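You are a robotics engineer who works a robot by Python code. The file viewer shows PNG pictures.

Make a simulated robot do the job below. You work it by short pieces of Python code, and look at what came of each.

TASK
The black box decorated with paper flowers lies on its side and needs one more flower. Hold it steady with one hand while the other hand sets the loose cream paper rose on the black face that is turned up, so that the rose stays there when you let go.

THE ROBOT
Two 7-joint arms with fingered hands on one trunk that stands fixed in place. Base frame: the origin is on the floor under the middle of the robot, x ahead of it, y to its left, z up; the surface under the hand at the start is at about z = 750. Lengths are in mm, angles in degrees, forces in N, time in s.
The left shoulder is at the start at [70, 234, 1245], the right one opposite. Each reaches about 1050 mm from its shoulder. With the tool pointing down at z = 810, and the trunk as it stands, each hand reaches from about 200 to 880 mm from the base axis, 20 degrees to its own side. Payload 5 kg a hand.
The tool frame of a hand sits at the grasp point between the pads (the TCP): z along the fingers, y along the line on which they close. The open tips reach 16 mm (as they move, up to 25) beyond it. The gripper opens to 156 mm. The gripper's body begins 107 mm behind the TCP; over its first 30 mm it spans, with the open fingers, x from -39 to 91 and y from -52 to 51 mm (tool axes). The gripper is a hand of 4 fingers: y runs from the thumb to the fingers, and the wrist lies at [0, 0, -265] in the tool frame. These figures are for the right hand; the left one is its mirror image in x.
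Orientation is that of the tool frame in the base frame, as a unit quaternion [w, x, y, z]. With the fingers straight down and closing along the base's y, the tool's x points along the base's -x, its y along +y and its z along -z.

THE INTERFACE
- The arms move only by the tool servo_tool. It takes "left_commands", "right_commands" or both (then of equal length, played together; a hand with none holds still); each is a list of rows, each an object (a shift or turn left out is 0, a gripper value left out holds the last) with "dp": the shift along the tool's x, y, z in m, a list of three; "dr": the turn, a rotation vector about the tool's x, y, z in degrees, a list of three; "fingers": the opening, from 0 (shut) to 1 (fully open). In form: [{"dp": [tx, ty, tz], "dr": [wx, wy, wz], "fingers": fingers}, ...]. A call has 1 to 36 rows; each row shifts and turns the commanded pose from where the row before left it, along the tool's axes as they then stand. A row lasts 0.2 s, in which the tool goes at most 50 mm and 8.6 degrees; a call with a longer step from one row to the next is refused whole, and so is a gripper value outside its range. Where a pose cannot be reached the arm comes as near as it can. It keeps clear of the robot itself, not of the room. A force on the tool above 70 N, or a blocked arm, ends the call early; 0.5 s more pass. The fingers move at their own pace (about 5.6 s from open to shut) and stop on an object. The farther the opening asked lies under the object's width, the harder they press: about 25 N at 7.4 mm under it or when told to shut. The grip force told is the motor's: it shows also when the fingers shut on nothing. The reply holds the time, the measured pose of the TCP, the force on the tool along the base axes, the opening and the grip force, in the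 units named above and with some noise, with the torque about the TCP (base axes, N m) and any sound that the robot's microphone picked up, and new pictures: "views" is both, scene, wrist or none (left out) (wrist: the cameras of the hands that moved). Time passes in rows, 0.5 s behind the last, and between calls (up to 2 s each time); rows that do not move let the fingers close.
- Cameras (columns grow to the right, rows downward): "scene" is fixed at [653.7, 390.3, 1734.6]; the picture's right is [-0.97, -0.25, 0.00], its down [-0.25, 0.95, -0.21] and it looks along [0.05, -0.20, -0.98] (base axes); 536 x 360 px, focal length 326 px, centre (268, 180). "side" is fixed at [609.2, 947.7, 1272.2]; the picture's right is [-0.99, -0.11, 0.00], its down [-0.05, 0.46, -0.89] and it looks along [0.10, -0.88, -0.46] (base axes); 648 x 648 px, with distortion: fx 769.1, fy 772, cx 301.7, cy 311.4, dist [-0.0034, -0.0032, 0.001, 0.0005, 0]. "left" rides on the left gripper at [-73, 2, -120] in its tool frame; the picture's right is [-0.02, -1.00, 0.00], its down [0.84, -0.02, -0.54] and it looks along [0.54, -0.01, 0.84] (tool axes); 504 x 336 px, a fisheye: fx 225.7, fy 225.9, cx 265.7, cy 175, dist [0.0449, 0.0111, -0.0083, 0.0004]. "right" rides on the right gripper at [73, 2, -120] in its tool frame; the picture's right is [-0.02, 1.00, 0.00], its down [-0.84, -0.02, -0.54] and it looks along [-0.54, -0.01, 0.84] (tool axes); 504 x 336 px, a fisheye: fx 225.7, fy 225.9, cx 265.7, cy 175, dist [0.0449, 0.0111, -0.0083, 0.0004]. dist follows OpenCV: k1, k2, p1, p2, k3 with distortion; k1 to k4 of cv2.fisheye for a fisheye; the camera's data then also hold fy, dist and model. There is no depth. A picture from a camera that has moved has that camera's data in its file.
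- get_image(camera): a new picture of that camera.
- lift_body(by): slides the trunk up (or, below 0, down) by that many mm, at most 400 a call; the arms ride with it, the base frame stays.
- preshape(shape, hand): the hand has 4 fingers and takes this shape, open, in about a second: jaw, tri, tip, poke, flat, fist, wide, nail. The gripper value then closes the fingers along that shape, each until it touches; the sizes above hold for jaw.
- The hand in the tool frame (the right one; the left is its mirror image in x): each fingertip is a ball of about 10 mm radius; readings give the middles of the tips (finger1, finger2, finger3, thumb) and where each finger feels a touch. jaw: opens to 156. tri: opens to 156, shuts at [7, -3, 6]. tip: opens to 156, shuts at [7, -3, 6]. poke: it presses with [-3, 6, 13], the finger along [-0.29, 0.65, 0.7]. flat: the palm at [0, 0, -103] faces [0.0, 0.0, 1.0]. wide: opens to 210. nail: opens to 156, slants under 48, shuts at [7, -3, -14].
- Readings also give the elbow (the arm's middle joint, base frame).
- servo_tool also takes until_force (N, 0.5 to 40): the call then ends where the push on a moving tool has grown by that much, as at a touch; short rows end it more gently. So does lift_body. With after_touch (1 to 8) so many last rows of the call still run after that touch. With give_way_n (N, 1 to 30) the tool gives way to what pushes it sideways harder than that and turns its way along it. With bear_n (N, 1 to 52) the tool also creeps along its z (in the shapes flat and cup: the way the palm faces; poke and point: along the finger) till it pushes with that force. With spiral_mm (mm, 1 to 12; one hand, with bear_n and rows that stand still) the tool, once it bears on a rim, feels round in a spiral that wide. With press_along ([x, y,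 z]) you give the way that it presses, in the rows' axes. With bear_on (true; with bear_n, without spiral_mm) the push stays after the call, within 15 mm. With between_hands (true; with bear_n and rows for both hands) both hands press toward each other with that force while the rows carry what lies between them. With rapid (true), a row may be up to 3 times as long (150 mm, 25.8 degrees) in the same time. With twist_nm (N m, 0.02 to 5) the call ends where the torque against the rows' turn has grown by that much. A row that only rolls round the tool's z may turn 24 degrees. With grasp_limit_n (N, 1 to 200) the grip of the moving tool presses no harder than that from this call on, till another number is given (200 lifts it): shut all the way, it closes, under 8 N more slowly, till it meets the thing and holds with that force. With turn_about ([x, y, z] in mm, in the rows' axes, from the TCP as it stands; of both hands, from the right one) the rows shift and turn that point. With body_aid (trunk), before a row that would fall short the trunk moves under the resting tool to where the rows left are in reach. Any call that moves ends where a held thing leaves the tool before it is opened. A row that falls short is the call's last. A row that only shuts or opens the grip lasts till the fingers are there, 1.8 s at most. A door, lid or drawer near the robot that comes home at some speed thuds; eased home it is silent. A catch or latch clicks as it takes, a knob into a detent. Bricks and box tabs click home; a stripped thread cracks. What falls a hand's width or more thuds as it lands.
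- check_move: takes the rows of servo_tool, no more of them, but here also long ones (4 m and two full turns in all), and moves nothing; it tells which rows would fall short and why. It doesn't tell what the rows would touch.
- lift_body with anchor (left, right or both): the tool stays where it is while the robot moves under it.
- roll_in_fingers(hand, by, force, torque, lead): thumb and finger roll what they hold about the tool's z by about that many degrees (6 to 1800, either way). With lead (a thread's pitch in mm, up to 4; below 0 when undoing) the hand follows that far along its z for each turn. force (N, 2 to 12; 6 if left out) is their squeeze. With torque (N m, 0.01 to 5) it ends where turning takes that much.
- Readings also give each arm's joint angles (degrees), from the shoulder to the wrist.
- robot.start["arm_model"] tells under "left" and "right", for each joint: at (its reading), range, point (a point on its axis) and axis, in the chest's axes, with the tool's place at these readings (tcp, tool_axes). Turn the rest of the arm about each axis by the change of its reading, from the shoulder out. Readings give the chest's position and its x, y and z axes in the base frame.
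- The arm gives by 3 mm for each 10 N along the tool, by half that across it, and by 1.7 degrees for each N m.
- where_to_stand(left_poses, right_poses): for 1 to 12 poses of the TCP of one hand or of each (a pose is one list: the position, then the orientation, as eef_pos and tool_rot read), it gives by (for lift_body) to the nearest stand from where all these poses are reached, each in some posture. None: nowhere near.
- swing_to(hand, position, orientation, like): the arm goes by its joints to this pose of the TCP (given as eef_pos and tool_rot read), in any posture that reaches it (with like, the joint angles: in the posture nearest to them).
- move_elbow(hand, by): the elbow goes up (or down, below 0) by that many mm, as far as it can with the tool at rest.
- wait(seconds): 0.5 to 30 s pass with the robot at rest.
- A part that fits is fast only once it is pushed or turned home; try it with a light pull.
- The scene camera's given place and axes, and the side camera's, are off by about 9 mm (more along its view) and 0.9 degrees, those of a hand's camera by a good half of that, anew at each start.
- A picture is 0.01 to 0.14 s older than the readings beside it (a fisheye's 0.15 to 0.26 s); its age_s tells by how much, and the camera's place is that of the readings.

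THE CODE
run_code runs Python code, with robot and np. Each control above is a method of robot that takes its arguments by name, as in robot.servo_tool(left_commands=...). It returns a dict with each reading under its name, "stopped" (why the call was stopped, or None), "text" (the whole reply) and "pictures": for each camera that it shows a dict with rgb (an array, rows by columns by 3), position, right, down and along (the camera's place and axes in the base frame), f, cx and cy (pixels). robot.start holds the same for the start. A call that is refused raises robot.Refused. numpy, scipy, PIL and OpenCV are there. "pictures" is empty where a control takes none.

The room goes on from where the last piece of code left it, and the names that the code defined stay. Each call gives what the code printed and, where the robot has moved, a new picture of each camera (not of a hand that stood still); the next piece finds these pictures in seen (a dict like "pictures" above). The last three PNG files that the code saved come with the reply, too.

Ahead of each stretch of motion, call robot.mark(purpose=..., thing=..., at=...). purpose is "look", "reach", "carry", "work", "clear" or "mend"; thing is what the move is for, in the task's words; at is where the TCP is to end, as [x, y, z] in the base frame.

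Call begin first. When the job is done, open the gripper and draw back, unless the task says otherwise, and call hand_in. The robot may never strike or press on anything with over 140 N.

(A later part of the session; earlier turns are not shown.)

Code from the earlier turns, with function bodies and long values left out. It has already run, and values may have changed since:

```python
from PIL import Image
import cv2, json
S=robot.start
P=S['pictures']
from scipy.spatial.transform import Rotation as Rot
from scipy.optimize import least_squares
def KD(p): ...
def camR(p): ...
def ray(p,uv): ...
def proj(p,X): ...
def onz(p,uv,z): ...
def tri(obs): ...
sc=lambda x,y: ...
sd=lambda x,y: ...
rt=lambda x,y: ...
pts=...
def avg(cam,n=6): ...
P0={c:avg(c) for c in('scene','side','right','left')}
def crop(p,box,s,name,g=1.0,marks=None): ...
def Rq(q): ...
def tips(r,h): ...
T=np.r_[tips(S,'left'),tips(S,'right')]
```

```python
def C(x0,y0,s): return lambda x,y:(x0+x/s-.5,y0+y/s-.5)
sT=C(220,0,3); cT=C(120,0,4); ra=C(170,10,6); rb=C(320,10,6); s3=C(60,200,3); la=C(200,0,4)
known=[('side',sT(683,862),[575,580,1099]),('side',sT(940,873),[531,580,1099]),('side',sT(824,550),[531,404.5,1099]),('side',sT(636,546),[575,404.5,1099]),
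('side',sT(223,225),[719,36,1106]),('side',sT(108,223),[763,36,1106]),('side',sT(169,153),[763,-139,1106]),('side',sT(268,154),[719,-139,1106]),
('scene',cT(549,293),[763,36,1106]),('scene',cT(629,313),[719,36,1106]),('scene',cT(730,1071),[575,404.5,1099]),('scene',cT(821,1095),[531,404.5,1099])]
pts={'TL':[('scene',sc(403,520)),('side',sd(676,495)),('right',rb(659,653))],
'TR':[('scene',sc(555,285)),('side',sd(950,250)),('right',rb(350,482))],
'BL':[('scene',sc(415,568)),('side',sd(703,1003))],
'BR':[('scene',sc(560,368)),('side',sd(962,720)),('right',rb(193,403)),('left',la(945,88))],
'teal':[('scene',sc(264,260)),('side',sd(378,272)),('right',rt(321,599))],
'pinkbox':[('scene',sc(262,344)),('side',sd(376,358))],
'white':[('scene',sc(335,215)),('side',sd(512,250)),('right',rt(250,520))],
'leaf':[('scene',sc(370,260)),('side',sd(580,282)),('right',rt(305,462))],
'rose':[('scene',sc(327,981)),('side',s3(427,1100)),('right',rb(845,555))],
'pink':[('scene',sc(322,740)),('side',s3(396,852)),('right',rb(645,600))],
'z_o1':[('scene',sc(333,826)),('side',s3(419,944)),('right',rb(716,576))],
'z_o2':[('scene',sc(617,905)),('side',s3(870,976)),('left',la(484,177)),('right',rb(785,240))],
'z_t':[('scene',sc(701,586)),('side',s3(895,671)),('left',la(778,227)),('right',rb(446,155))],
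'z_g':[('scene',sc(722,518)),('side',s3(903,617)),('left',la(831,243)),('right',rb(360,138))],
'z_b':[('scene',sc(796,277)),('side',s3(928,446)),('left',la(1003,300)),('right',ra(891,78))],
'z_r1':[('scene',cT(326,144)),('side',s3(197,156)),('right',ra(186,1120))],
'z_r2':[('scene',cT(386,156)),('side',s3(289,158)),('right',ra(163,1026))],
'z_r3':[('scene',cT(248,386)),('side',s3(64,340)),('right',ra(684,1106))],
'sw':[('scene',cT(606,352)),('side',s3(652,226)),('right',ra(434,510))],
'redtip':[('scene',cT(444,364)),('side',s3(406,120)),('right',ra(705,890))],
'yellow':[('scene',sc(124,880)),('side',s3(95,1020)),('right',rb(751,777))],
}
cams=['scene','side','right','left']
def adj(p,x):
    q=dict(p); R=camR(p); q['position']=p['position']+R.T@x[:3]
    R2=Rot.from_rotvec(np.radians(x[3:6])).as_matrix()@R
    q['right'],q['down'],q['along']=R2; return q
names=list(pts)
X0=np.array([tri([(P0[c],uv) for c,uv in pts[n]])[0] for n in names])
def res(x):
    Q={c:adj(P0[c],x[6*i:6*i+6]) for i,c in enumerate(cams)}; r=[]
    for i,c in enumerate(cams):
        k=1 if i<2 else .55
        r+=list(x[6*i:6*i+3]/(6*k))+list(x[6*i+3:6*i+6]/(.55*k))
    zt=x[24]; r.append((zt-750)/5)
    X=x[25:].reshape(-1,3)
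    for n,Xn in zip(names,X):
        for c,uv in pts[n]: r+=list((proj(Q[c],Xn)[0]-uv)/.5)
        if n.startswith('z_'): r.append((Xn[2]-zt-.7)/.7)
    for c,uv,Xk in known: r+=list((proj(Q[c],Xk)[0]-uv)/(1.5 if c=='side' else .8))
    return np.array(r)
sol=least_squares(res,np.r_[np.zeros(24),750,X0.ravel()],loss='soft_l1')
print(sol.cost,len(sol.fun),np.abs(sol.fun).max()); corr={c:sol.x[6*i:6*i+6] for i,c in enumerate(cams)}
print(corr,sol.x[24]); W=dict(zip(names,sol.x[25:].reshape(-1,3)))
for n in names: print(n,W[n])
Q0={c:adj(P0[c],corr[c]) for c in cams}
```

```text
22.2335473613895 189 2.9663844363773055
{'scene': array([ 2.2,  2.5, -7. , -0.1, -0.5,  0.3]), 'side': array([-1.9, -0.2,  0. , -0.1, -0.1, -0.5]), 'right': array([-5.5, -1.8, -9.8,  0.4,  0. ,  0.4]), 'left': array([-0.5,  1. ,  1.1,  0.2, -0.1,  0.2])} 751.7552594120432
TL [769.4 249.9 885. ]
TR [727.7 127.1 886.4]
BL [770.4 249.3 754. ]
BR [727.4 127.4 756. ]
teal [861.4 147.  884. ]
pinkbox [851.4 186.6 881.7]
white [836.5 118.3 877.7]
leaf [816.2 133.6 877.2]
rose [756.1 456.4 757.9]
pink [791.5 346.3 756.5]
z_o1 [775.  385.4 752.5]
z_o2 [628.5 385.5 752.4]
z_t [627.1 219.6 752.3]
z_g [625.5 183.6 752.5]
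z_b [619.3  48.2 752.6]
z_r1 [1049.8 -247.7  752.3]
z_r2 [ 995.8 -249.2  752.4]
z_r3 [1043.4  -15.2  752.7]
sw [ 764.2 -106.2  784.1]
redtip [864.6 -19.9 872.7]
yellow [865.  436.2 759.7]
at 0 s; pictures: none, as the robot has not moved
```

```python
bc=(W['TL']+W['TR']+W['BL']+W['BR'])/4
b=(W['TL']-W['TR']+W['BL']-W['BR']); b[2]=0; b/=np.linalg.norm(b); Z=np.array([0,0,1.]); a=np.cross(b,Z)
print(bc,a*1000,np.degrees(np.arctan2(a[1],a[0])))
def loc(X): return np.array([(X-bc)@a,(X-bc)@b,X[2]])
for n in('teal','pinkbox','white','leaf'): print(n,loc(W[n]))
def plane(p,u1,u2):
    o,d1=ray(p,u1);_,d2=ray(p,u2);n=np.cross(d1,d2);return n/np.linalg.norm(n)
def edge(ns):
    d=np.linalg.svd(np.array(ns))[2][-1]; d*=np.sign(d@a); return np.array([d@a,d@b,d[2]])/(d@a)*100
print('TL edge',edge([plane(Q0['side'],sd(676,495),sd(340,432)),plane(Q0['scene'],sc(403,520),sc(268,424)),plane(Q0['right'],rb(659,653),rb(565,760))]))
print('TR edge',edge([plane(Q0['side'],sd(950,250),sd(590,240)),plane(Q0['scene'],sc(555,285),sc(375,205)),plane(Q0['right'],rb(350,482),rb(215,770))]))
def onplane(p,uv,X,n):
    o,d=ray(p,uv); return o+d*((X-o)@n)/(d@n)
k=.14
for uv in[(500,790),(440,775),(410,660),(350,510),(380,465),(350,840)]: print('Lside',loc(onplane(Q0['side'],sd(*uv),W['TL'],b+k*a)))
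for uv in[(160,548),(205,600),(145,600),(190,750),(115,620)]: print('Rside',loc(onplane(Q0['right'],rb(*uv),W['TR'],-b+k*a)))
RL=Rq(S['left_tool_rot']); pl=np.array(S['left_eef_pos'])
for uv,x in[((133,128),-22),((115,131),-33),((84,168),-35),((110,335),-35)]:
    print(RL.inv().apply(onplane(P0['left'],uv,pl+RL.apply([x,0,0]),RL.apply([1,0,0]))-pl))
crop(P0['left'],(30,100,200,336),5,'a.png',.5)
```

```text
[748.7 188.4 820.3] [ 945.1 -326.9    0. ] -19.07913258826524
teal [120.1  -2.4 884. ]
pinkbox [ 97.6  31.8 881.7]
white [105.9 -37.6 877.7]
leaf [ 81.7 -29.7 877.2]
TL edge [100.   -8.9 -14. ]
TR edge [100.   11.3 -12.5]
Lside [ 56.1  56.9 791.6]
Lside [ 74.3  54.4 789.3]
Lside [ 80.2  53.6 818.3]
Lside [ 94.2  51.6 853.1]
Lside [ 83.5  53.1 867.7]
Lside [105.5  50.  760.1]
Rside [ 53.6 -57.4 767.3]
Rside [ 57.4 -56.8 819.1]
Rside [ 73.5 -54.6 768.6]
Rside [100.5 -50.8 846.3]
Rside [ 89.  -52.4 745.5]
[-22.   91.6  15.6]
[-33.   82.3 -16.6]
[-35.   69.5 -58.8]
[ -35.    25.4 -111.7]
at 0 s; pictures: a.png
```

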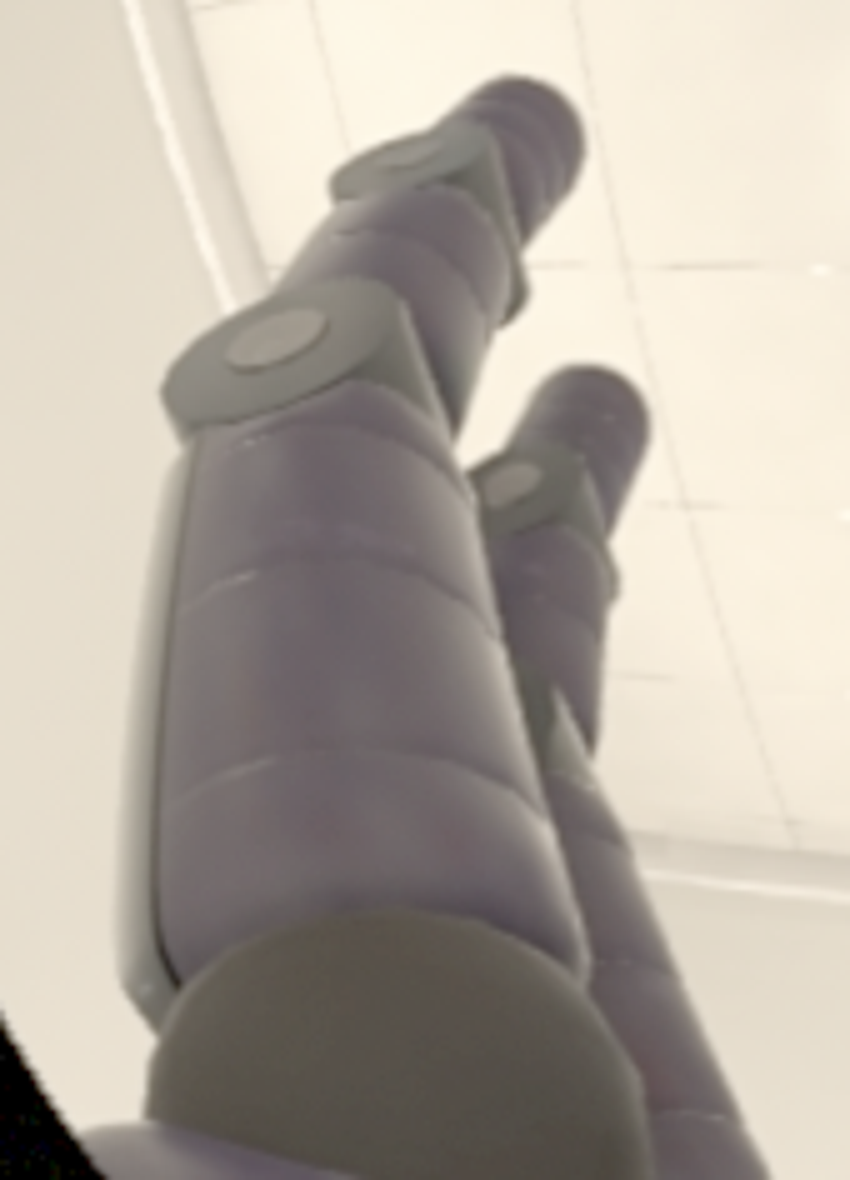

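```python
from scipy.spatial.transform import Slerp
from math import comb
def pose(r,h): return np.array(r[h+'_eef_pos'],float),Rq(r[h+'_tool_rot'])
def quat(R): q=R.as_quat(); return [q[3],q[0],q[1],q[2]]
def frame(z,y):
    z=np.array(z,float);z/=np.linalg.norm(z);y=np.array(y,float);y=y-z*(y@z);y/=np.linalg.norm(y)
    return Rot.from_matrix(np.c_[np.cross(y,z),y,z])
def path(ctrl,R0,R1,n,r0=0,r1=1):
    ctrl=np.array(ctrl,float);m=len(ctrl)-1;t=np.linspace(0,1,400)
    B=sum(comb(m,i)*((1-t)**(m-i)*t**i)[:,None]*ctrl[i] for i in range(m+1))
    L=np.r_[0,np.cumsum(np.linalg.norm(np.diff(B,axis=0),axis=1))];L/=L[-1]
    u=np.arange(1,n+1)/n; u=.5-.5*np.cos(np.pi*u)
    sl=Slerp([0,1],Rot.concatenate([R0,R1]))
    return [(np.array([np.interp(v,L,B[:,j]) for j in range(3)]),sl(float(np.clip((v-r0)/(r1-r0),0,1)))) for v in u]
def rows(p,R,ps,f=None):
    out=[]
    for i,(q,Q) in enumerate(ps):
        d={'dp':(R.inv().apply(q-p)/1000).tolist(),'dr':np.degrees((R.inv()*Q).as_rotvec()).tolist()}
        if f is not None: d['fingers']=float(f[i] if hasattr(f,'__len__') else f)
        out.append(d);p,R=q,Q
    return out
def mx(rs): return max(np.linalg.norm(r['dp']) for r in rs)*1000,max(np.linalg.norm(r['dr']) for r in rs)
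pit=np.radians(20); zr=a*np.cos(pit)-Z*np.sin(pit); RR=frame(zr,b)
gR=np.r_[(bc+a*10)[:2],838]; preR=gR-zr*65
pR,R0=pose(S,'right'); pL,L0=pose(S,'left')
psR=path([pR,[670,120,1010],preR-zr*70,preR],R0,RR,20,0,.9)
RLg=frame(-Z,b); preL=np.r_[W['rose'][:2],835]
psL=path([pL,preL+[0,0,170],preL],L0,RLg,20,0,.85)
rr=rows(pR,R0,psR); rl=rows(pL,L0,psL,np.linspace(1,.42,21)[1:])
print(mx(rr),mx(rl))
for q,Q in psR[5:]: 
    t=np.array([loc(x) for x in q+Q.apply([[22,88,6],[-22,88,6],[-22,-88,6]])]); print(t.ravel())
print(robot.check_move(left_commands=rl+rows(preL,RLg,[(np.r_[preL[:2],766],RLg)]),right_commands=rr+rows(preR,RR,[(gR,RR)]))['text'])
sl=np.radians(7.5); nrm=a*np.sin(sl)+Z*np.cos(sl); RLp=frame(-nrm,b)
face=np.r_[(bc+a*38)[:2],885.7-38*np.tan(sl)]; pl_=face+nrm*17
print(robot.check_move(left_commands=rl+rows(preL,RLg,[(np.r_[preL[:2],766],RLg),(np.r_[preL[:2],930],RLg),(pl_+nrm*50,RLp),(pl_,RLp)]),right_commands=rr+rows(preR,RR,[(gR,RR)]*4))['text'])
```

```text
(np.float64(30.817692971044984), np.float64(6.277558279940634)) (np.float64(28.138269846697405), np.float64(1.7451222568340468))
[ -15.7  -97.4 1055.5   25.1  -86.1 1067.6   70.4 -256.  1074.1]
[ -26.7  -79.5 1038.6   13.1  -69.2 1054.5   54.1 -240.2 1062.3]
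[ -37.8  -60.3 1020.     0.4  -51.2 1039.9   36.6 -223.2 1048.6]
[ -48.7  -40.3 1000.2  -12.5  -32.5 1024.    18.6 -205.5 1033.2]
[ -58.8  -20.   979.4  -25.1  -13.6 1007.     0.6 -187.4 1016.2]
[ -67.7    0.   958.3  -37.     5.1  989.4  -16.6 -169.5  997.9]
[ -75.    19.2  937.2  -47.5   23.   971.3  -32.3 -152.2  978.6]
[ -80.2   37.2  916.5  -56.1   39.8  953.2  -45.6 -135.8  958.9]
[ -82.7   53.3  896.7  -61.9   54.9  935.5  -55.6 -120.9  939.2]
[ -81.8   67.2  878.3  -64.2   67.9  918.6  -61.5 -108.1  920.4]
[-77.1  78.  862.1 -62.   78.  903.5 -62.  -98.  903.5]
[-70.2  84.7 849.2 -55.2  84.7 890.5 -55.2 -91.3 890.5]
[-61.6  87.4 841.7 -46.6  87.4 883.  -46.6 -88.6 883. ]
[-55.2  88.  838.4 -40.2  88.  879.7 -40.2 -88.  879.7]
[-53.   88.  837.5 -37.9  88.  878.9 -37.9 -88.  878.9]
every row is in reach
left fingertips at the last pose, as now bent (base frame): [[806.0, 532.0, 760.0], [764.0, 546.0, 760.0], [707.0, 380.0, 759.0], [749.0, 366.0, 759.0]]
right fingertips at the last pose, as now bent (base frame): [[784.0, 269.0, 815.0], [799.0, 264.0, 856.0], [742.0, 100.0, 856.0], [728.0, 105.0, 815.0]]
every row is in reach
left fingertips at the last pose, as now bent (base frame): [[836.0, 251.0, 888.0], [795.0, 266.0, 894.0], [738.0, 99.0, 894.0], [779.0, 85.0, 888.0]]
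right fingertips at the last pose, as now bent (base frame): [[784.0, 269.0, 815.0], [799.0, 264.0, 856.0], [742.0, 100.0, 856.0], [728.0, 105.0, 815.0]]
at 0 s; pictures: scene, side
```

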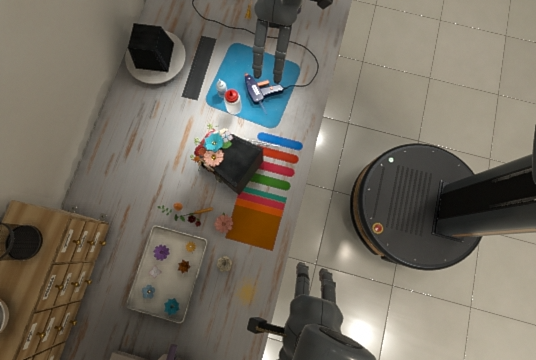

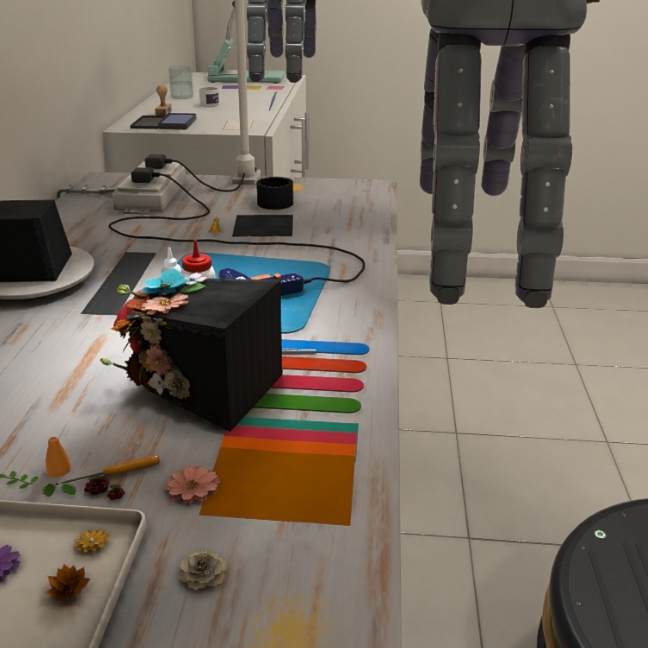

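```python
robot.mark(purpose='reach',thing='black box',at=gR.tolist())
r=robot.servo_tool(right_commands=rr)
print(r['text'])
P1={c:avg(c,4) for c in('scene','side','right')}; Q1={c:adj(P1[c],corr[c]) for c in P1}
cor=[W[n] for n in('TL','TR','BL','BR')]
crop(P1['right'],(60,0,460,336),3,'a.png',.6,proj(Q1['right'],cor))
crop(P1['side'],(150,230,450,460),4,'b.png',.6,proj(Q1['side'],np.r_[tips(r,'right'),cor]))
crop(P1['scene'],(190,110,330,230),8,'c.png',.6,proj(Q1['scene'],np.r_[tips(r,'right'),cor]))
```

```text
t: 4.4
left_eef_pos: [553.3, 492.9, 1104.5]
left_tool_rot: [0.0, 0.001, 1.0, 0.0]
left_wrist_force: [0.3, -0.9, 0.4]
left_ft_torque: [-0.01, 0.0, -0.02]
left_gripper_width: 155.7
left_gripper_force: 0.1
left_shape: jaw
left_fingertips: [[-21.7, 87.5, 6.0], [21.3, 88.5, 5.9], [22.0, -88.5, 6.0], [-22.8, -87.0, 6.7]]
left_joint angles: [49.7, 73.9, -25.0, 88.6, -102.1, 115.1, -84.0]
left_elbow: [174.4, 568.2, 1194.0]
right_eef_pos: [699.4, 206.9, 859.4]
right_tool_rot: [0.566, 0.135, 0.807, -0.096]
right_wrist_force: [0.5, 0.8, -0.3]
right_ft_torque: [0.01, -0.03, -0.02]
right_gripper_width: 156.2
right_gripper_force: 0.1
right_shape: jaw
right_fingertips: [[22.3, 86.4, 6.3], [-21.6, 86.5, 6.3], [-22.7, -86.9, 6.2], [22.5, -87.0, 5.6]]
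right_joint angles: [65.4, -16.7, -116.3, 58.5, 11.3, -91.7, 30.0]
right_elbow: [362.8, -103.8, 1095.7]
right joints allow a turn about the tool's z of: [150.0, -110.0]
trunk travel left (down, up): [-631.0, 309.0]
chest position: [1.2, 0.1, 1244.3]
chest axes: [[1.0, 0.0, -0.0002], [0.0, 1.0, -0.0003], [0.0002, 0.0003, 1.0]]
at 4 s; pictures: scene, right, side, a.png, b.png, c.png
```

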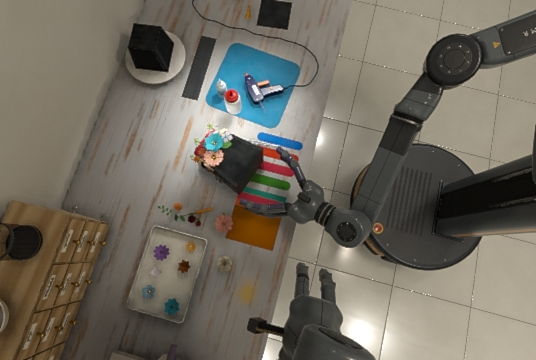

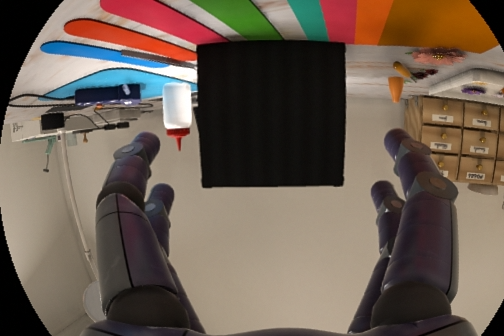

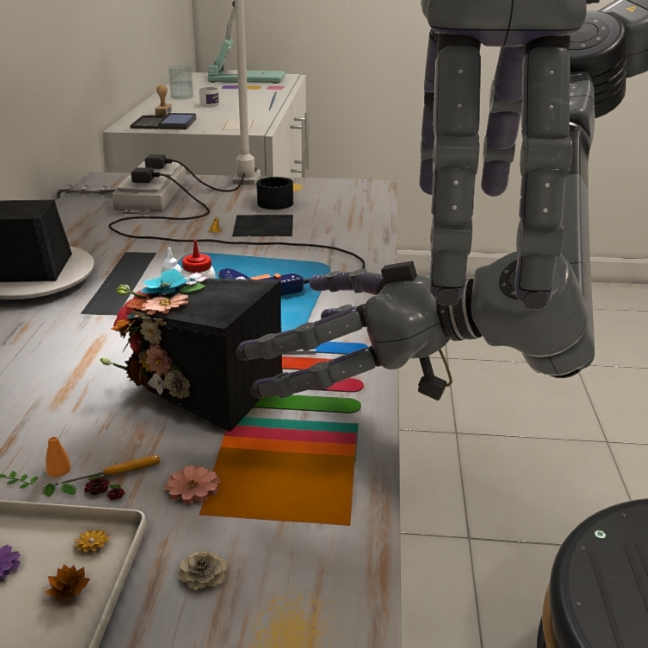

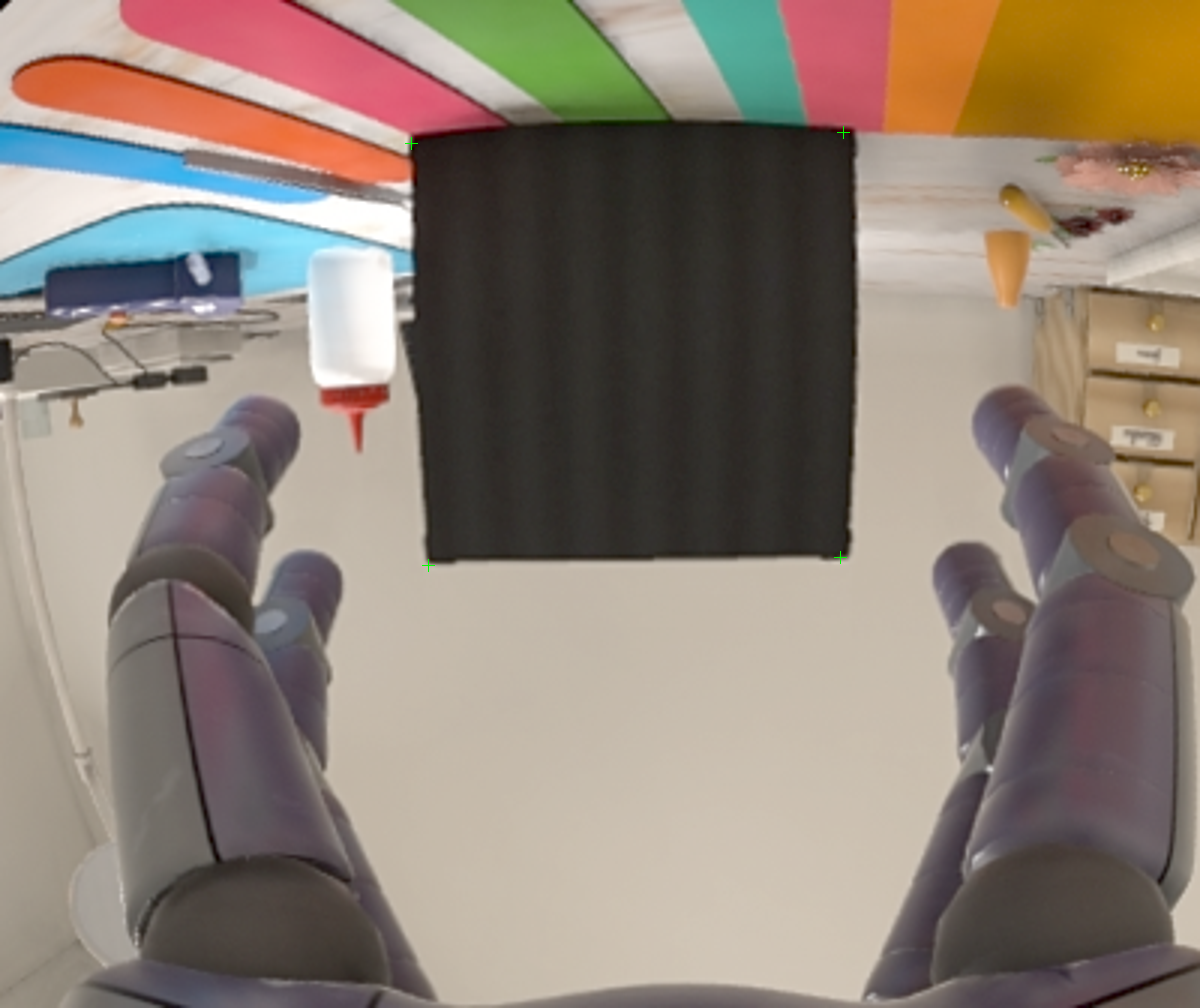

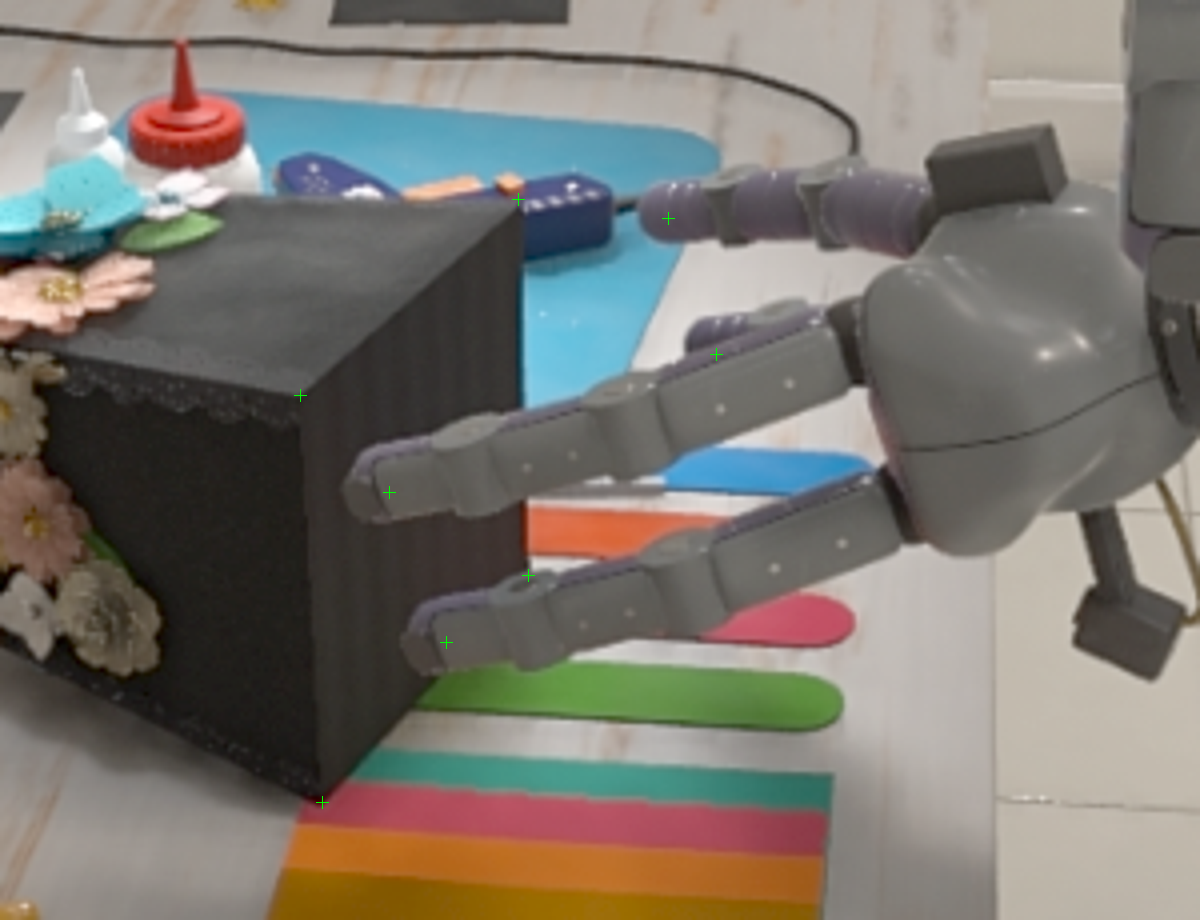

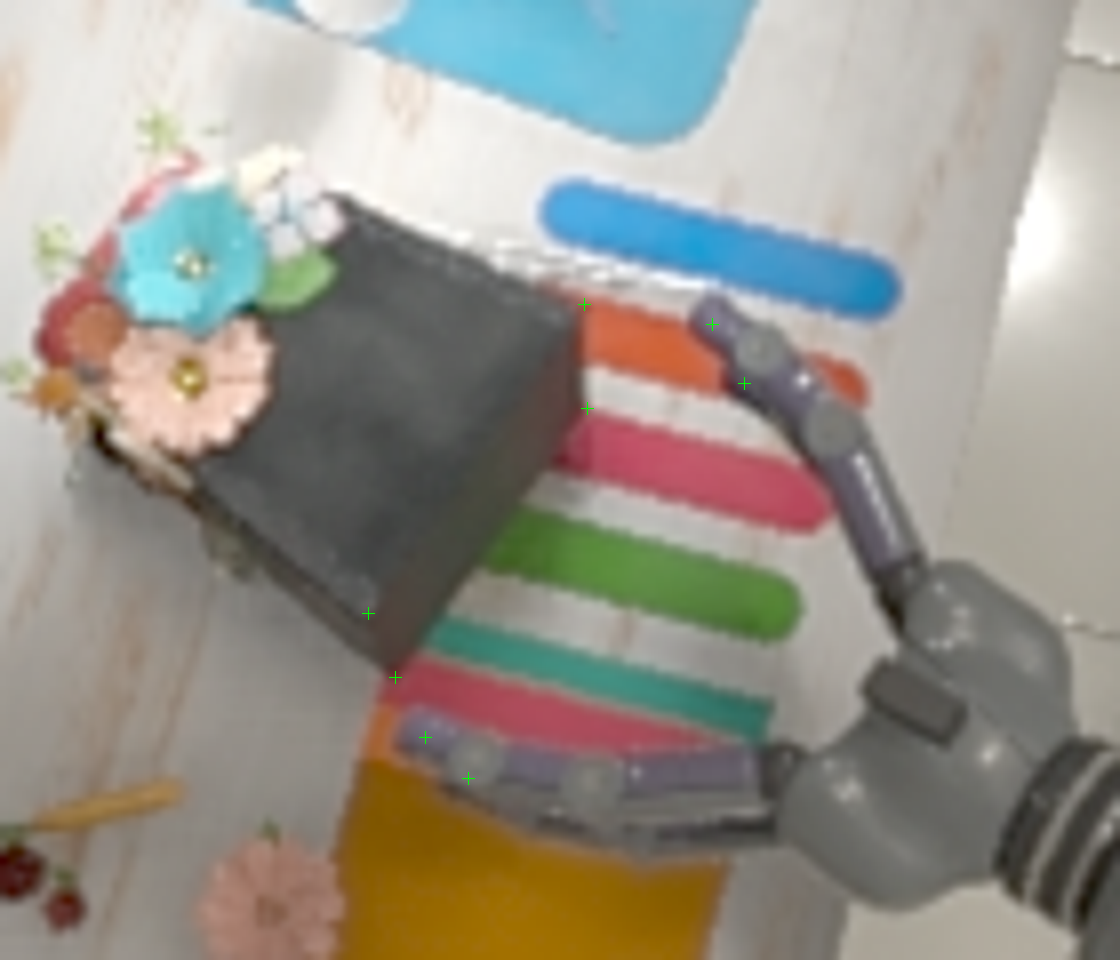

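```python
p,R=pose(r,'right'); gR=gR+b*1.2
rs=rows(p,R,path([p,gR],R,RR,7))
robot.mark(purpose='reach',thing='black box',at=gR.tolist())
r=robot.servo_tool(right_commands=rs)
def show(r,h): print(r['stopped'],'\n'.join(l for l in r['text'].split('\n') if not l.startswith(({'left':'right','right':'left'}.get(h,'#'),'chest','trunk'))))
show(r,'right')
if r['stopped'] is None and np.linalg.norm(r['right_wrist_force'])<3:
    robot.mark(purpose='work',thing='black box (hold it steady)',at=gR.tolist())
    r=robot.servo_tool(right_commands=[{'fingers':.74},{},{}],grasp_limit_n=8)
    show(r,'right')
```

```text
None t: 6.3
right_eef_pos: [756.9, 186.7, 840.3]
right_tool_rot: [0.566, 0.135, 0.807, -0.095]
right_wrist_force: [-0.4, -0.3, 0.0]
right_ft_torque: [-0.04, -0.02, 0.02]
right_gripper_width: 156.2
right_gripper_force: 0.0
right_shape: jaw
right_fingertips: [[22.3, 86.4, 6.3], [-21.6, 86.5, 6.3], [-22.7, -86.9, 6.2], [22.5, -87.0, 5.6]]
right_joint angles: [63.8, -18.4, -117.4, 46.5, 11.4, -81.7, 28.9]
right_elbow: [353.3, -94.3, 1088.7]
right joints allow a turn about the tool's z of: [120.0, -110.0]
None t: 7.8
right_eef_pos: [756.9, 187.2, 839.9]
right_tool_rot: [0.566, 0.135, 0.808, -0.094]
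right_wrist_force: [-0.3, 0.9, -0.1]
right_mean force: [-0.05, 0.06, -0.17]
right_ft_torque: [0.02, 0.0, 0.04]
right_gripper_width: 125.3
right_gripper_force: 8.1
right_shape: jaw
right_fingertips: [[21.7, 71.2, 6.3], [-22.2, 68.8, 6.5], [-22.4, -72.3, 5.7], [22.2, -75.3, 6.8]]
right_touch: [[23.2, 64.6, 5.8], [-22.3, 61.9, 6.2], [-21.8, -64.6, 6.7], [22.7, -67.3, -2.8]]
right_joint angles: [63.8, -18.4, -117.4, 46.4, 11.4, -81.6, 28.9]
right_elbow: [353.3, -94.3, 1088.7]
right joints allow a turn about the tool's z of: [120.0, -110.0]
at 8 s; pictures: scene, right, side
```

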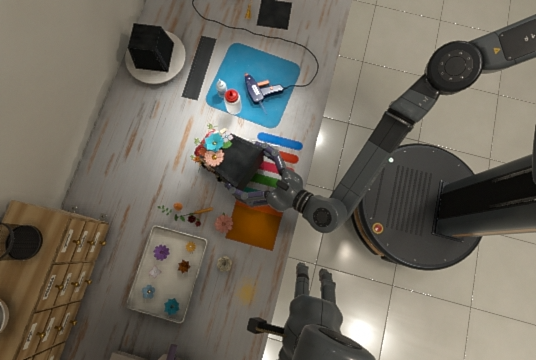

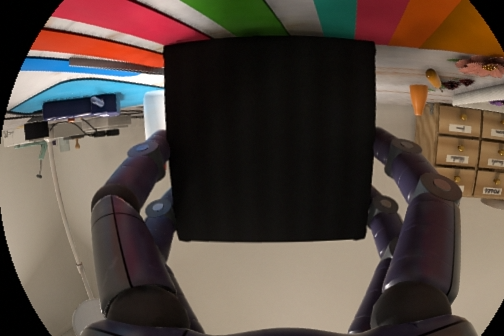

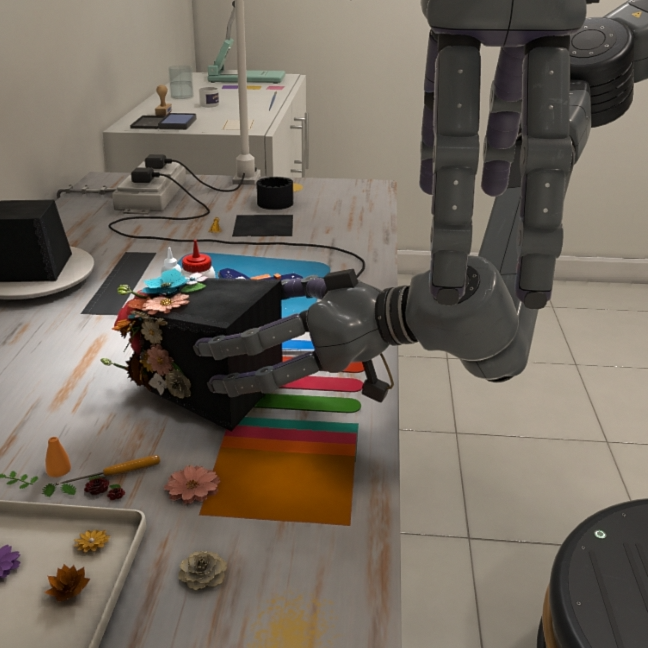

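```python
pL,L0=pose(r,'left'); preL=np.r_[W['rose'][:2],815]
rl=rows(pL,L0,path([pL,preL+[0,0,170],preL],L0,RLg,20,0,.85),np.linspace(.95,.36,20))
robot.mark(purpose='reach',thing='cream paper rose',at=[preL[0],preL[1],769])
r=robot.servo_tool(left_commands=rl); show(r,'both')
P2={c:avg(c,5) for c in('scene','side','left')}; Q2={c:adj(P2[c],corr[c]) for c in P2}
crop(P2['left'],(160,70,370,250),6,'a.png',.6,proj(Q2['left'],np.r_[tips(r,'left'),[W['rose']]]))
crop(P2['side'],(120,420,300,620),6,'b.png',.6,proj(Q2['side'],np.r_[tips(r,'left'),[W['rose']]]))
```

```text
None t: 12.3
left_eef_pos: [756.3, 456.7, 814.9]
left_tool_rot: [0.0, 0.163, 0.987, 0.003]
left_wrist_force: [0.1, 0.1, -0.2]
left_ft_torque: [0.01, 0.04, 0.0]
left_gripper_width: 56.7
left_gripper_force: 0.1
left_shape: jaw
left_fingertips: [[-21.9, 38.2, 6.2], [22.1, 37.5, 6.3], [21.6, -38.1, 6.0], [-22.1, -38.5, 5.8]]
left_joint angles: [61.4, 39.3, -48.7, 38.5, -120.7, 85.8, -116.4]
left_elbow: [331.3, 438.0, 1126.6]
right_eef_pos: [757.0, 187.1, 839.9]
right_tool_rot: [0.566, 0.135, 0.808, -0.094]
right_wrist_force: [0.3, 0.4, 0.4]
right_ft_torque: [0.04, -0.03, 0.0]
right_gripper_width: 125.3
right_gripper_force: 8.4
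right_shape: jaw
right_fingertips: [[21.7, 71.2, 6.3], [-22.2, 68.8, 6.5], [-22.4, -72.3, 5.7], [22.2, -75.3, 6.8]]
right_touch: [[21.7, 63.5, 6.0], [-21.6, 61.8, 5.4], [-22.5, -65.7, 5.9], [22.2, -67.6, -2.6]]
right_joint angles: [63.7, -18.5, -117.5, 46.3, 11.4, -81.6, 28.9]
right_elbow: [353.3, -94.3, 1088.7]
left joints allow a turn about the tool's z of: [50.0, -290.0]
at 12 s; pictures: scene, left, side, a.png, b.png
```

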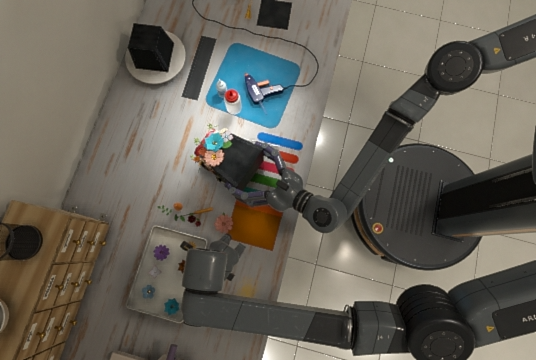

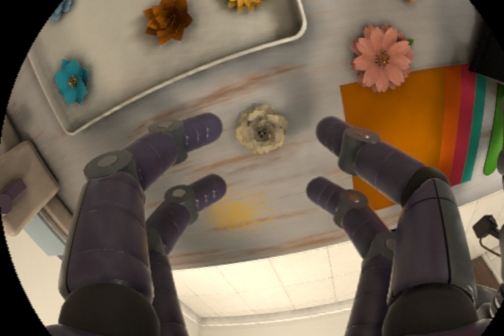

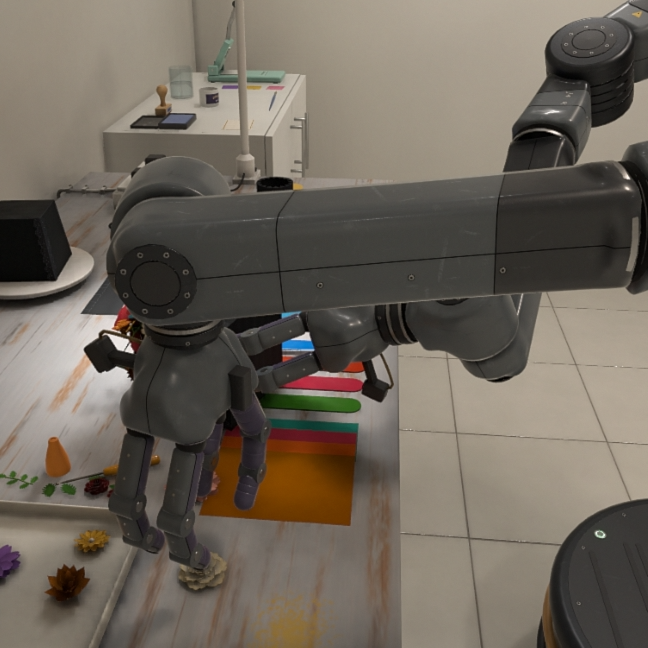

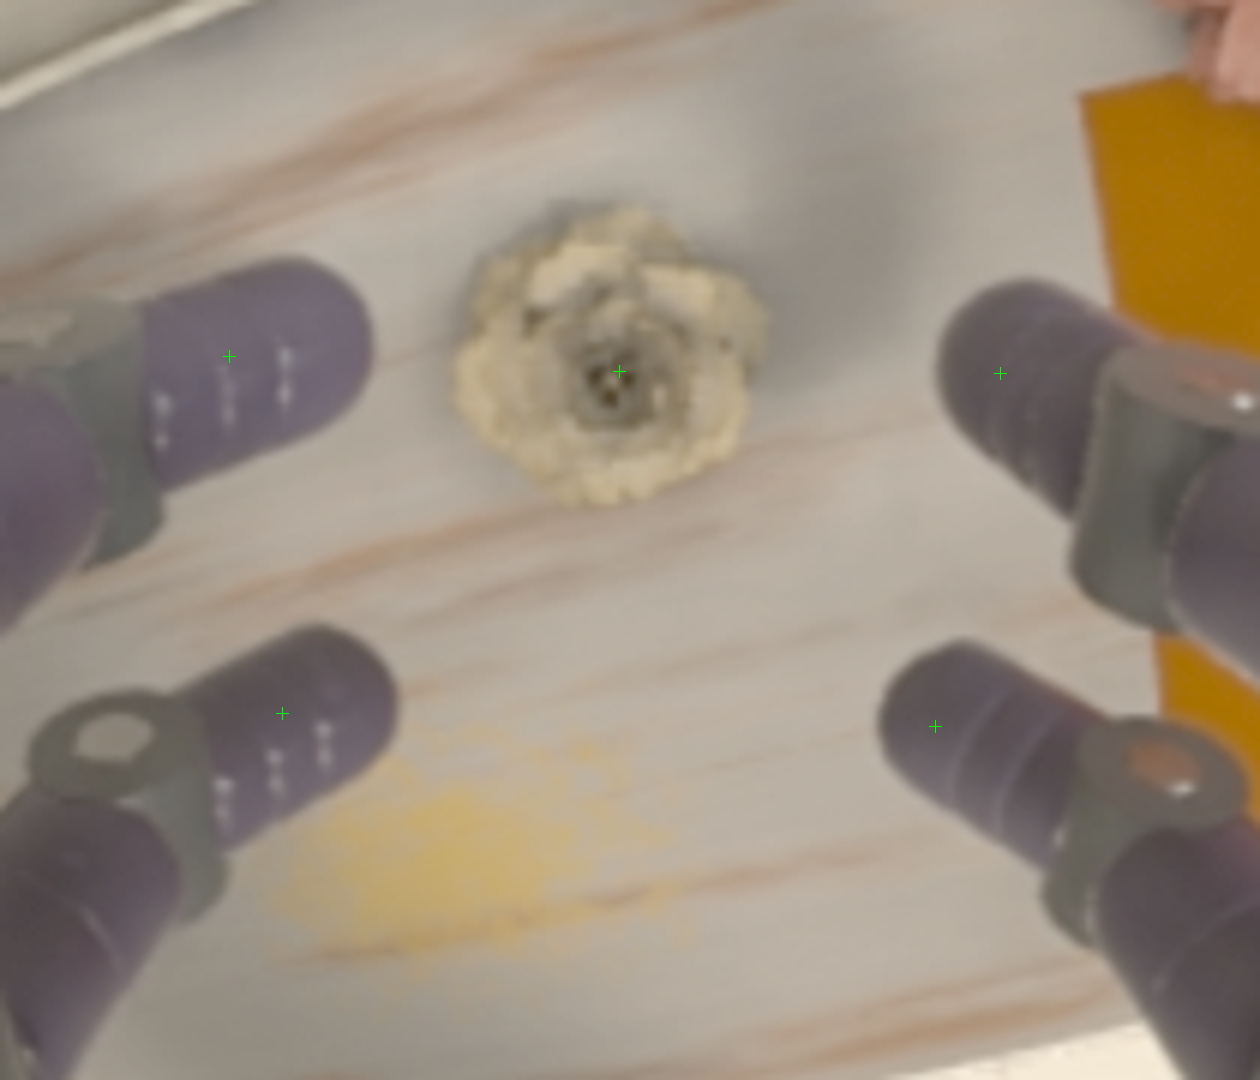

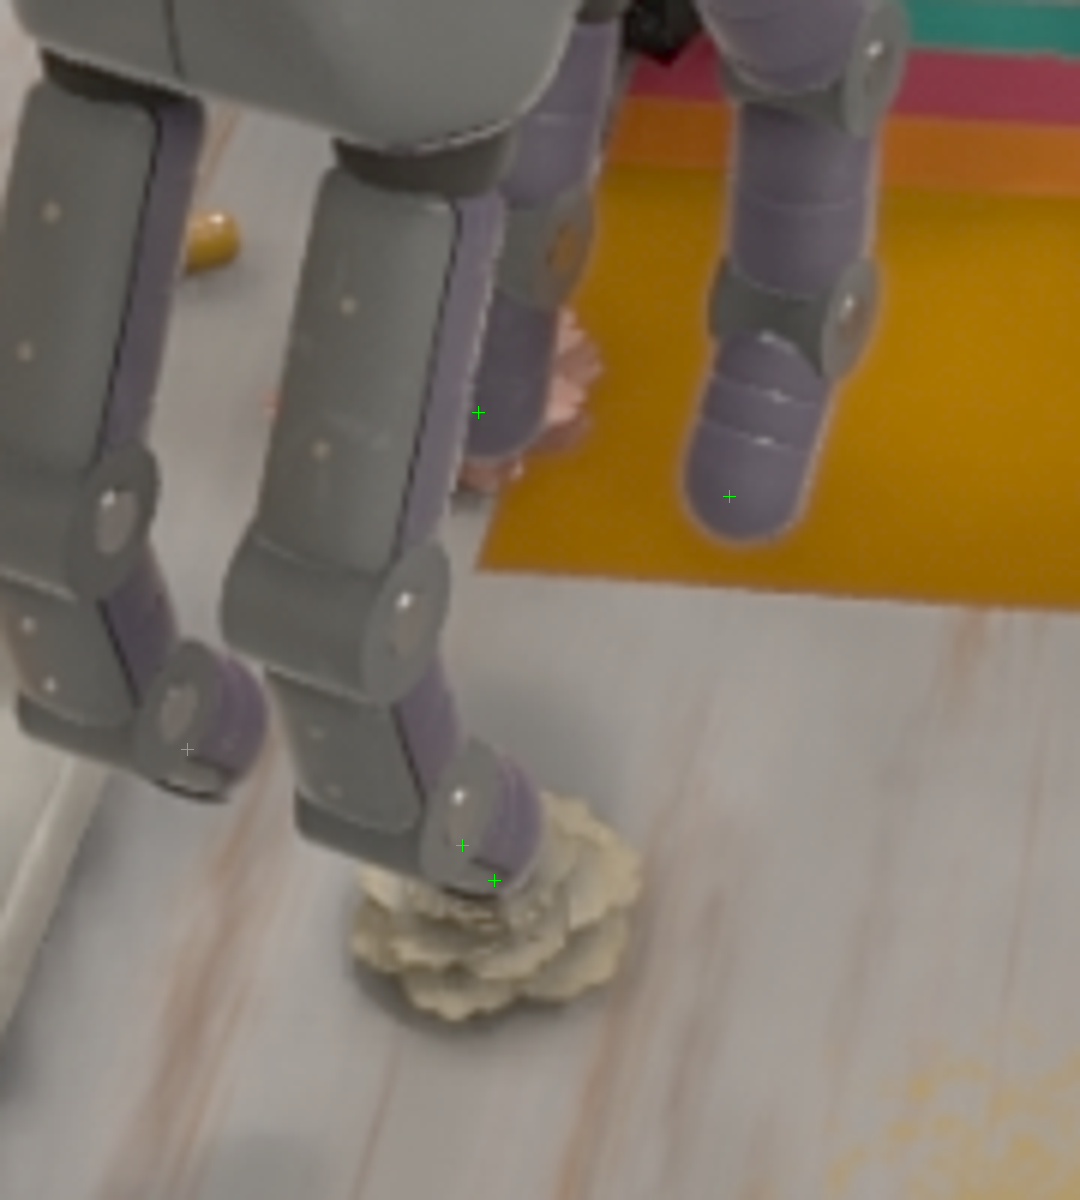

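```python
l2=C(160,70,6); s2=C(120,420,6); r1=C(60,0,3)
TL_=tips(r,'left')
V={'scene':P0['scene'],'side':P0['side'],'right':P0['right'],'left':P0['left'],'right1':P1['right'],'left2':P2['left']}
known2=known+[('left2',l2(285,345),TL_[0]),('left2',l2(322,702),TL_[1]),('left2',l2(955,718),TL_[2]),('left2',l2(1025,367),TL_[3]),('side',s2(745,485),TL_[2]),('side',s2(492,400),TL_[3])]
pts2={k:list(v) for k,v in pts.items()}
pts2['z_o1'].append(('left2',l2(1078,94)))
pts2['pink'].append(('left2',(382,58.5)))
pts2['TL'].append(('right1',r1(847,558)));pts2['TR'].append(('right1',r1(428,562)));pts2['BL'].append(('right1',r1(853,130)));pts2['BR'].append(('right1',r1(412,137)))
del pts2['rose']
s10=C(160,530,10); c20=C(205,245,20)
pts2['rose_c']=[('left2',l2(610,382)),('side',s10(415,340)),('scene',c20(388,365))]
pts2['rose_o']=[('left2',l2(610,357)),('side',s10(425,408)),('scene',c20(392,377))]
names=list(pts2)
X0=np.array([tri([(V[c],uv) for c,uv in pts2[n]])[0] for n in names])
def res(x):
    cr={c:x[6*i:6*i+6] for i,c in enumerate(cams)}
    Q={v:adj(V[v],cr[v.rstrip('12')]) for v in V}; r=[]
    for i,c in enumerate(cams):
        k=1 if i<2 else .55
        r+=list(x[6*i:6*i+3]/(6*k))+list(x[6*i+3:6*i+6]/(.55*k))
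    zt=x[24]; r.append((zt-750)/5)
    X=x[25:].reshape(-1,3)
    for n,Xn in zip(names,X):
        for c,uv in pts2[n]: r+=list((proj(Q[c],Xn)[0]-uv)/(1 if c[-1] in'12' else .5))
        if n.startswith('z_'): r.append((Xn[2]-zt-.7)/.7)
    for c,uv,Xk in known2: r+=list((proj(Q[c],Xk)[0]-uv)/(1.3 if c=='side' else .8))
    return np.array(r)
sol=least_squares(res,np.r_[np.zeros(24),750,X0.ravel()],loss='soft_l1')
print(sol.cost,len(sol.fun),np.abs(sol.fun).max()); corr={c:sol.x[6*i:6*i+6] for i,c in enumerate(cams)}
print(corr,sol.x[24]); W2=dict(zip(names,sol.x[25:].reshape(-1,3)))
for n in names: print(n,W2[n])
Q2={c:adj(P2[c],corr[c]) for c in P2}
p,R=pose(r,'left')
for uv in[(630,207),(768,325),(745,420),(600,505),(456,380),(490,262)]:
    x=onz(Q2['left'],l2(*uv),W2['rose_o'][2]); print(R.inv().apply(x-p),np.linalg.norm(x-W2['rose_o']))
```

```text
30.77329384959576 219 2.8685221333868753
{'scene': array([ 3.8, -1.7, -9.7,  0.3, -0.4,  0.3]), 'side': array([-3.2, -1.1, -4.6,  0. , -0.1, -0.6]), 'right': array([-4.7, -1.5, -8.4,  0.4, -0.2,  0.3]), 'left': array([-3.8,  2.3, -2.5,  0.2,  0. ,  0.3])} 751.2656549014642
TL [770.3 252.5 885.2]
TR [728.6 128.8 885.8]
BL [771.3 252.9 754.3]
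BR [728.3 129.7 755.2]
teal [862.5 149.  883.8]
pinkbox [852.7 188.4 881.5]
white [837.5 120.2 877.5]
leaf [817.2 135.6 877. ]
pink [792.7 349.5 756.6]
z_o1 [776.5 388.3 752.1]
z_o2 [629.3 388.9 752.1]
z_t [627.8 222.4 751.8]
z_g [626.2 186.3 751.9]
z_b [619.9  50.7 752. ]
z_r1 [1050.4 -244.6  751.8]
z_r2 [ 996.4 -246.1  751.9]
z_r3 [1044.7  -12.7  752.2]
sw [ 764.9 -103.7  783.3]
redtip [865.4 -17.9 872.4]
yellow [866.6 439.5 760. ]
rose_c [757.5 461.1 762.7]
rose_o [757.3 461.4 754.6]
[-22.2   2.4  60.3] 22.7298643283145
[ -5.7 -17.6  60.2] 22.789749576402865
[  9.2 -15.2  60.2] 21.498603907442313
[24.   5.7 60.3] 23.571124214585915
[ 4.1 26.9 60.4] 22.788061987663013
[-13.9  21.6  60.4] 22.39175483241737
at 12 s; pictures: none, as the robot has not moved
```

```python
gL=np.array([757.4,461.2,767.5])
p,R=pose(r,'left')
zs=[811,806,801,796,791,786,781,777,774,772,770.5,769.5,768.7,768,767.3,766.6,766,765.4]
ps=[(np.r_[p[:2]+(gL[:2]-p[:2])*min(1,(i+1)/6),z],RLg) for i,z in enumerate(zs)]
robot.mark(purpose='reach',thing='cream paper rose',at=gL.tolist())
r=robot.servo_tool(left_commands=rows(p,R,ps),until_force=2); show(r,'left')
P3=avg('left',3); Q3=adj(P3,corr['left'])
crop(P3,(160,70,370,250),6,'a.png',.6,proj(Q3,np.r_[tips(r,'left'),[W2['rose_c']]]))
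```

```text
stopped in row 17 (left hand): the force on the tool changed by as much as was asked; the commanded pose now lies on the row's line, as far along as the tool got t: 16.2
left_eef_pos: [756.7, 460.8, 767.8]
left_tool_rot: [0.002, 0.168, 0.986, -0.001]
left_wrist_force: [-0.1, 0.3, 1.5]
left_ft_torque: [0.08, 0.02, 0.01]
left_gripper_width: 57.3
left_gripper_force: 0.0
left_shape: jaw
left_fingertips: [[-21.9, 38.2, 6.2], [22.1, 37.5, 6.3], [21.6, -38.1, 6.0], [-22.1, -38.5, 5.8]]
left_touch: [-, [25.0, 38.6, 17.2], -, -]
left_joint angles: [60.8, 35.6, -49.1, 30.1, -120.8, 80.4, -120.7]
left_elbow: [345.5, 417.6, 1117.5]
left joints allow a turn about the tool's z of: [50.0, -290.0]
stopped in row 17 (left hand): the force on the tool changed by as much as was asked; the commanded pose now lies on the row's line, as far along as the tool got
at 16 s; pictures: scene, left, side, a.png
```

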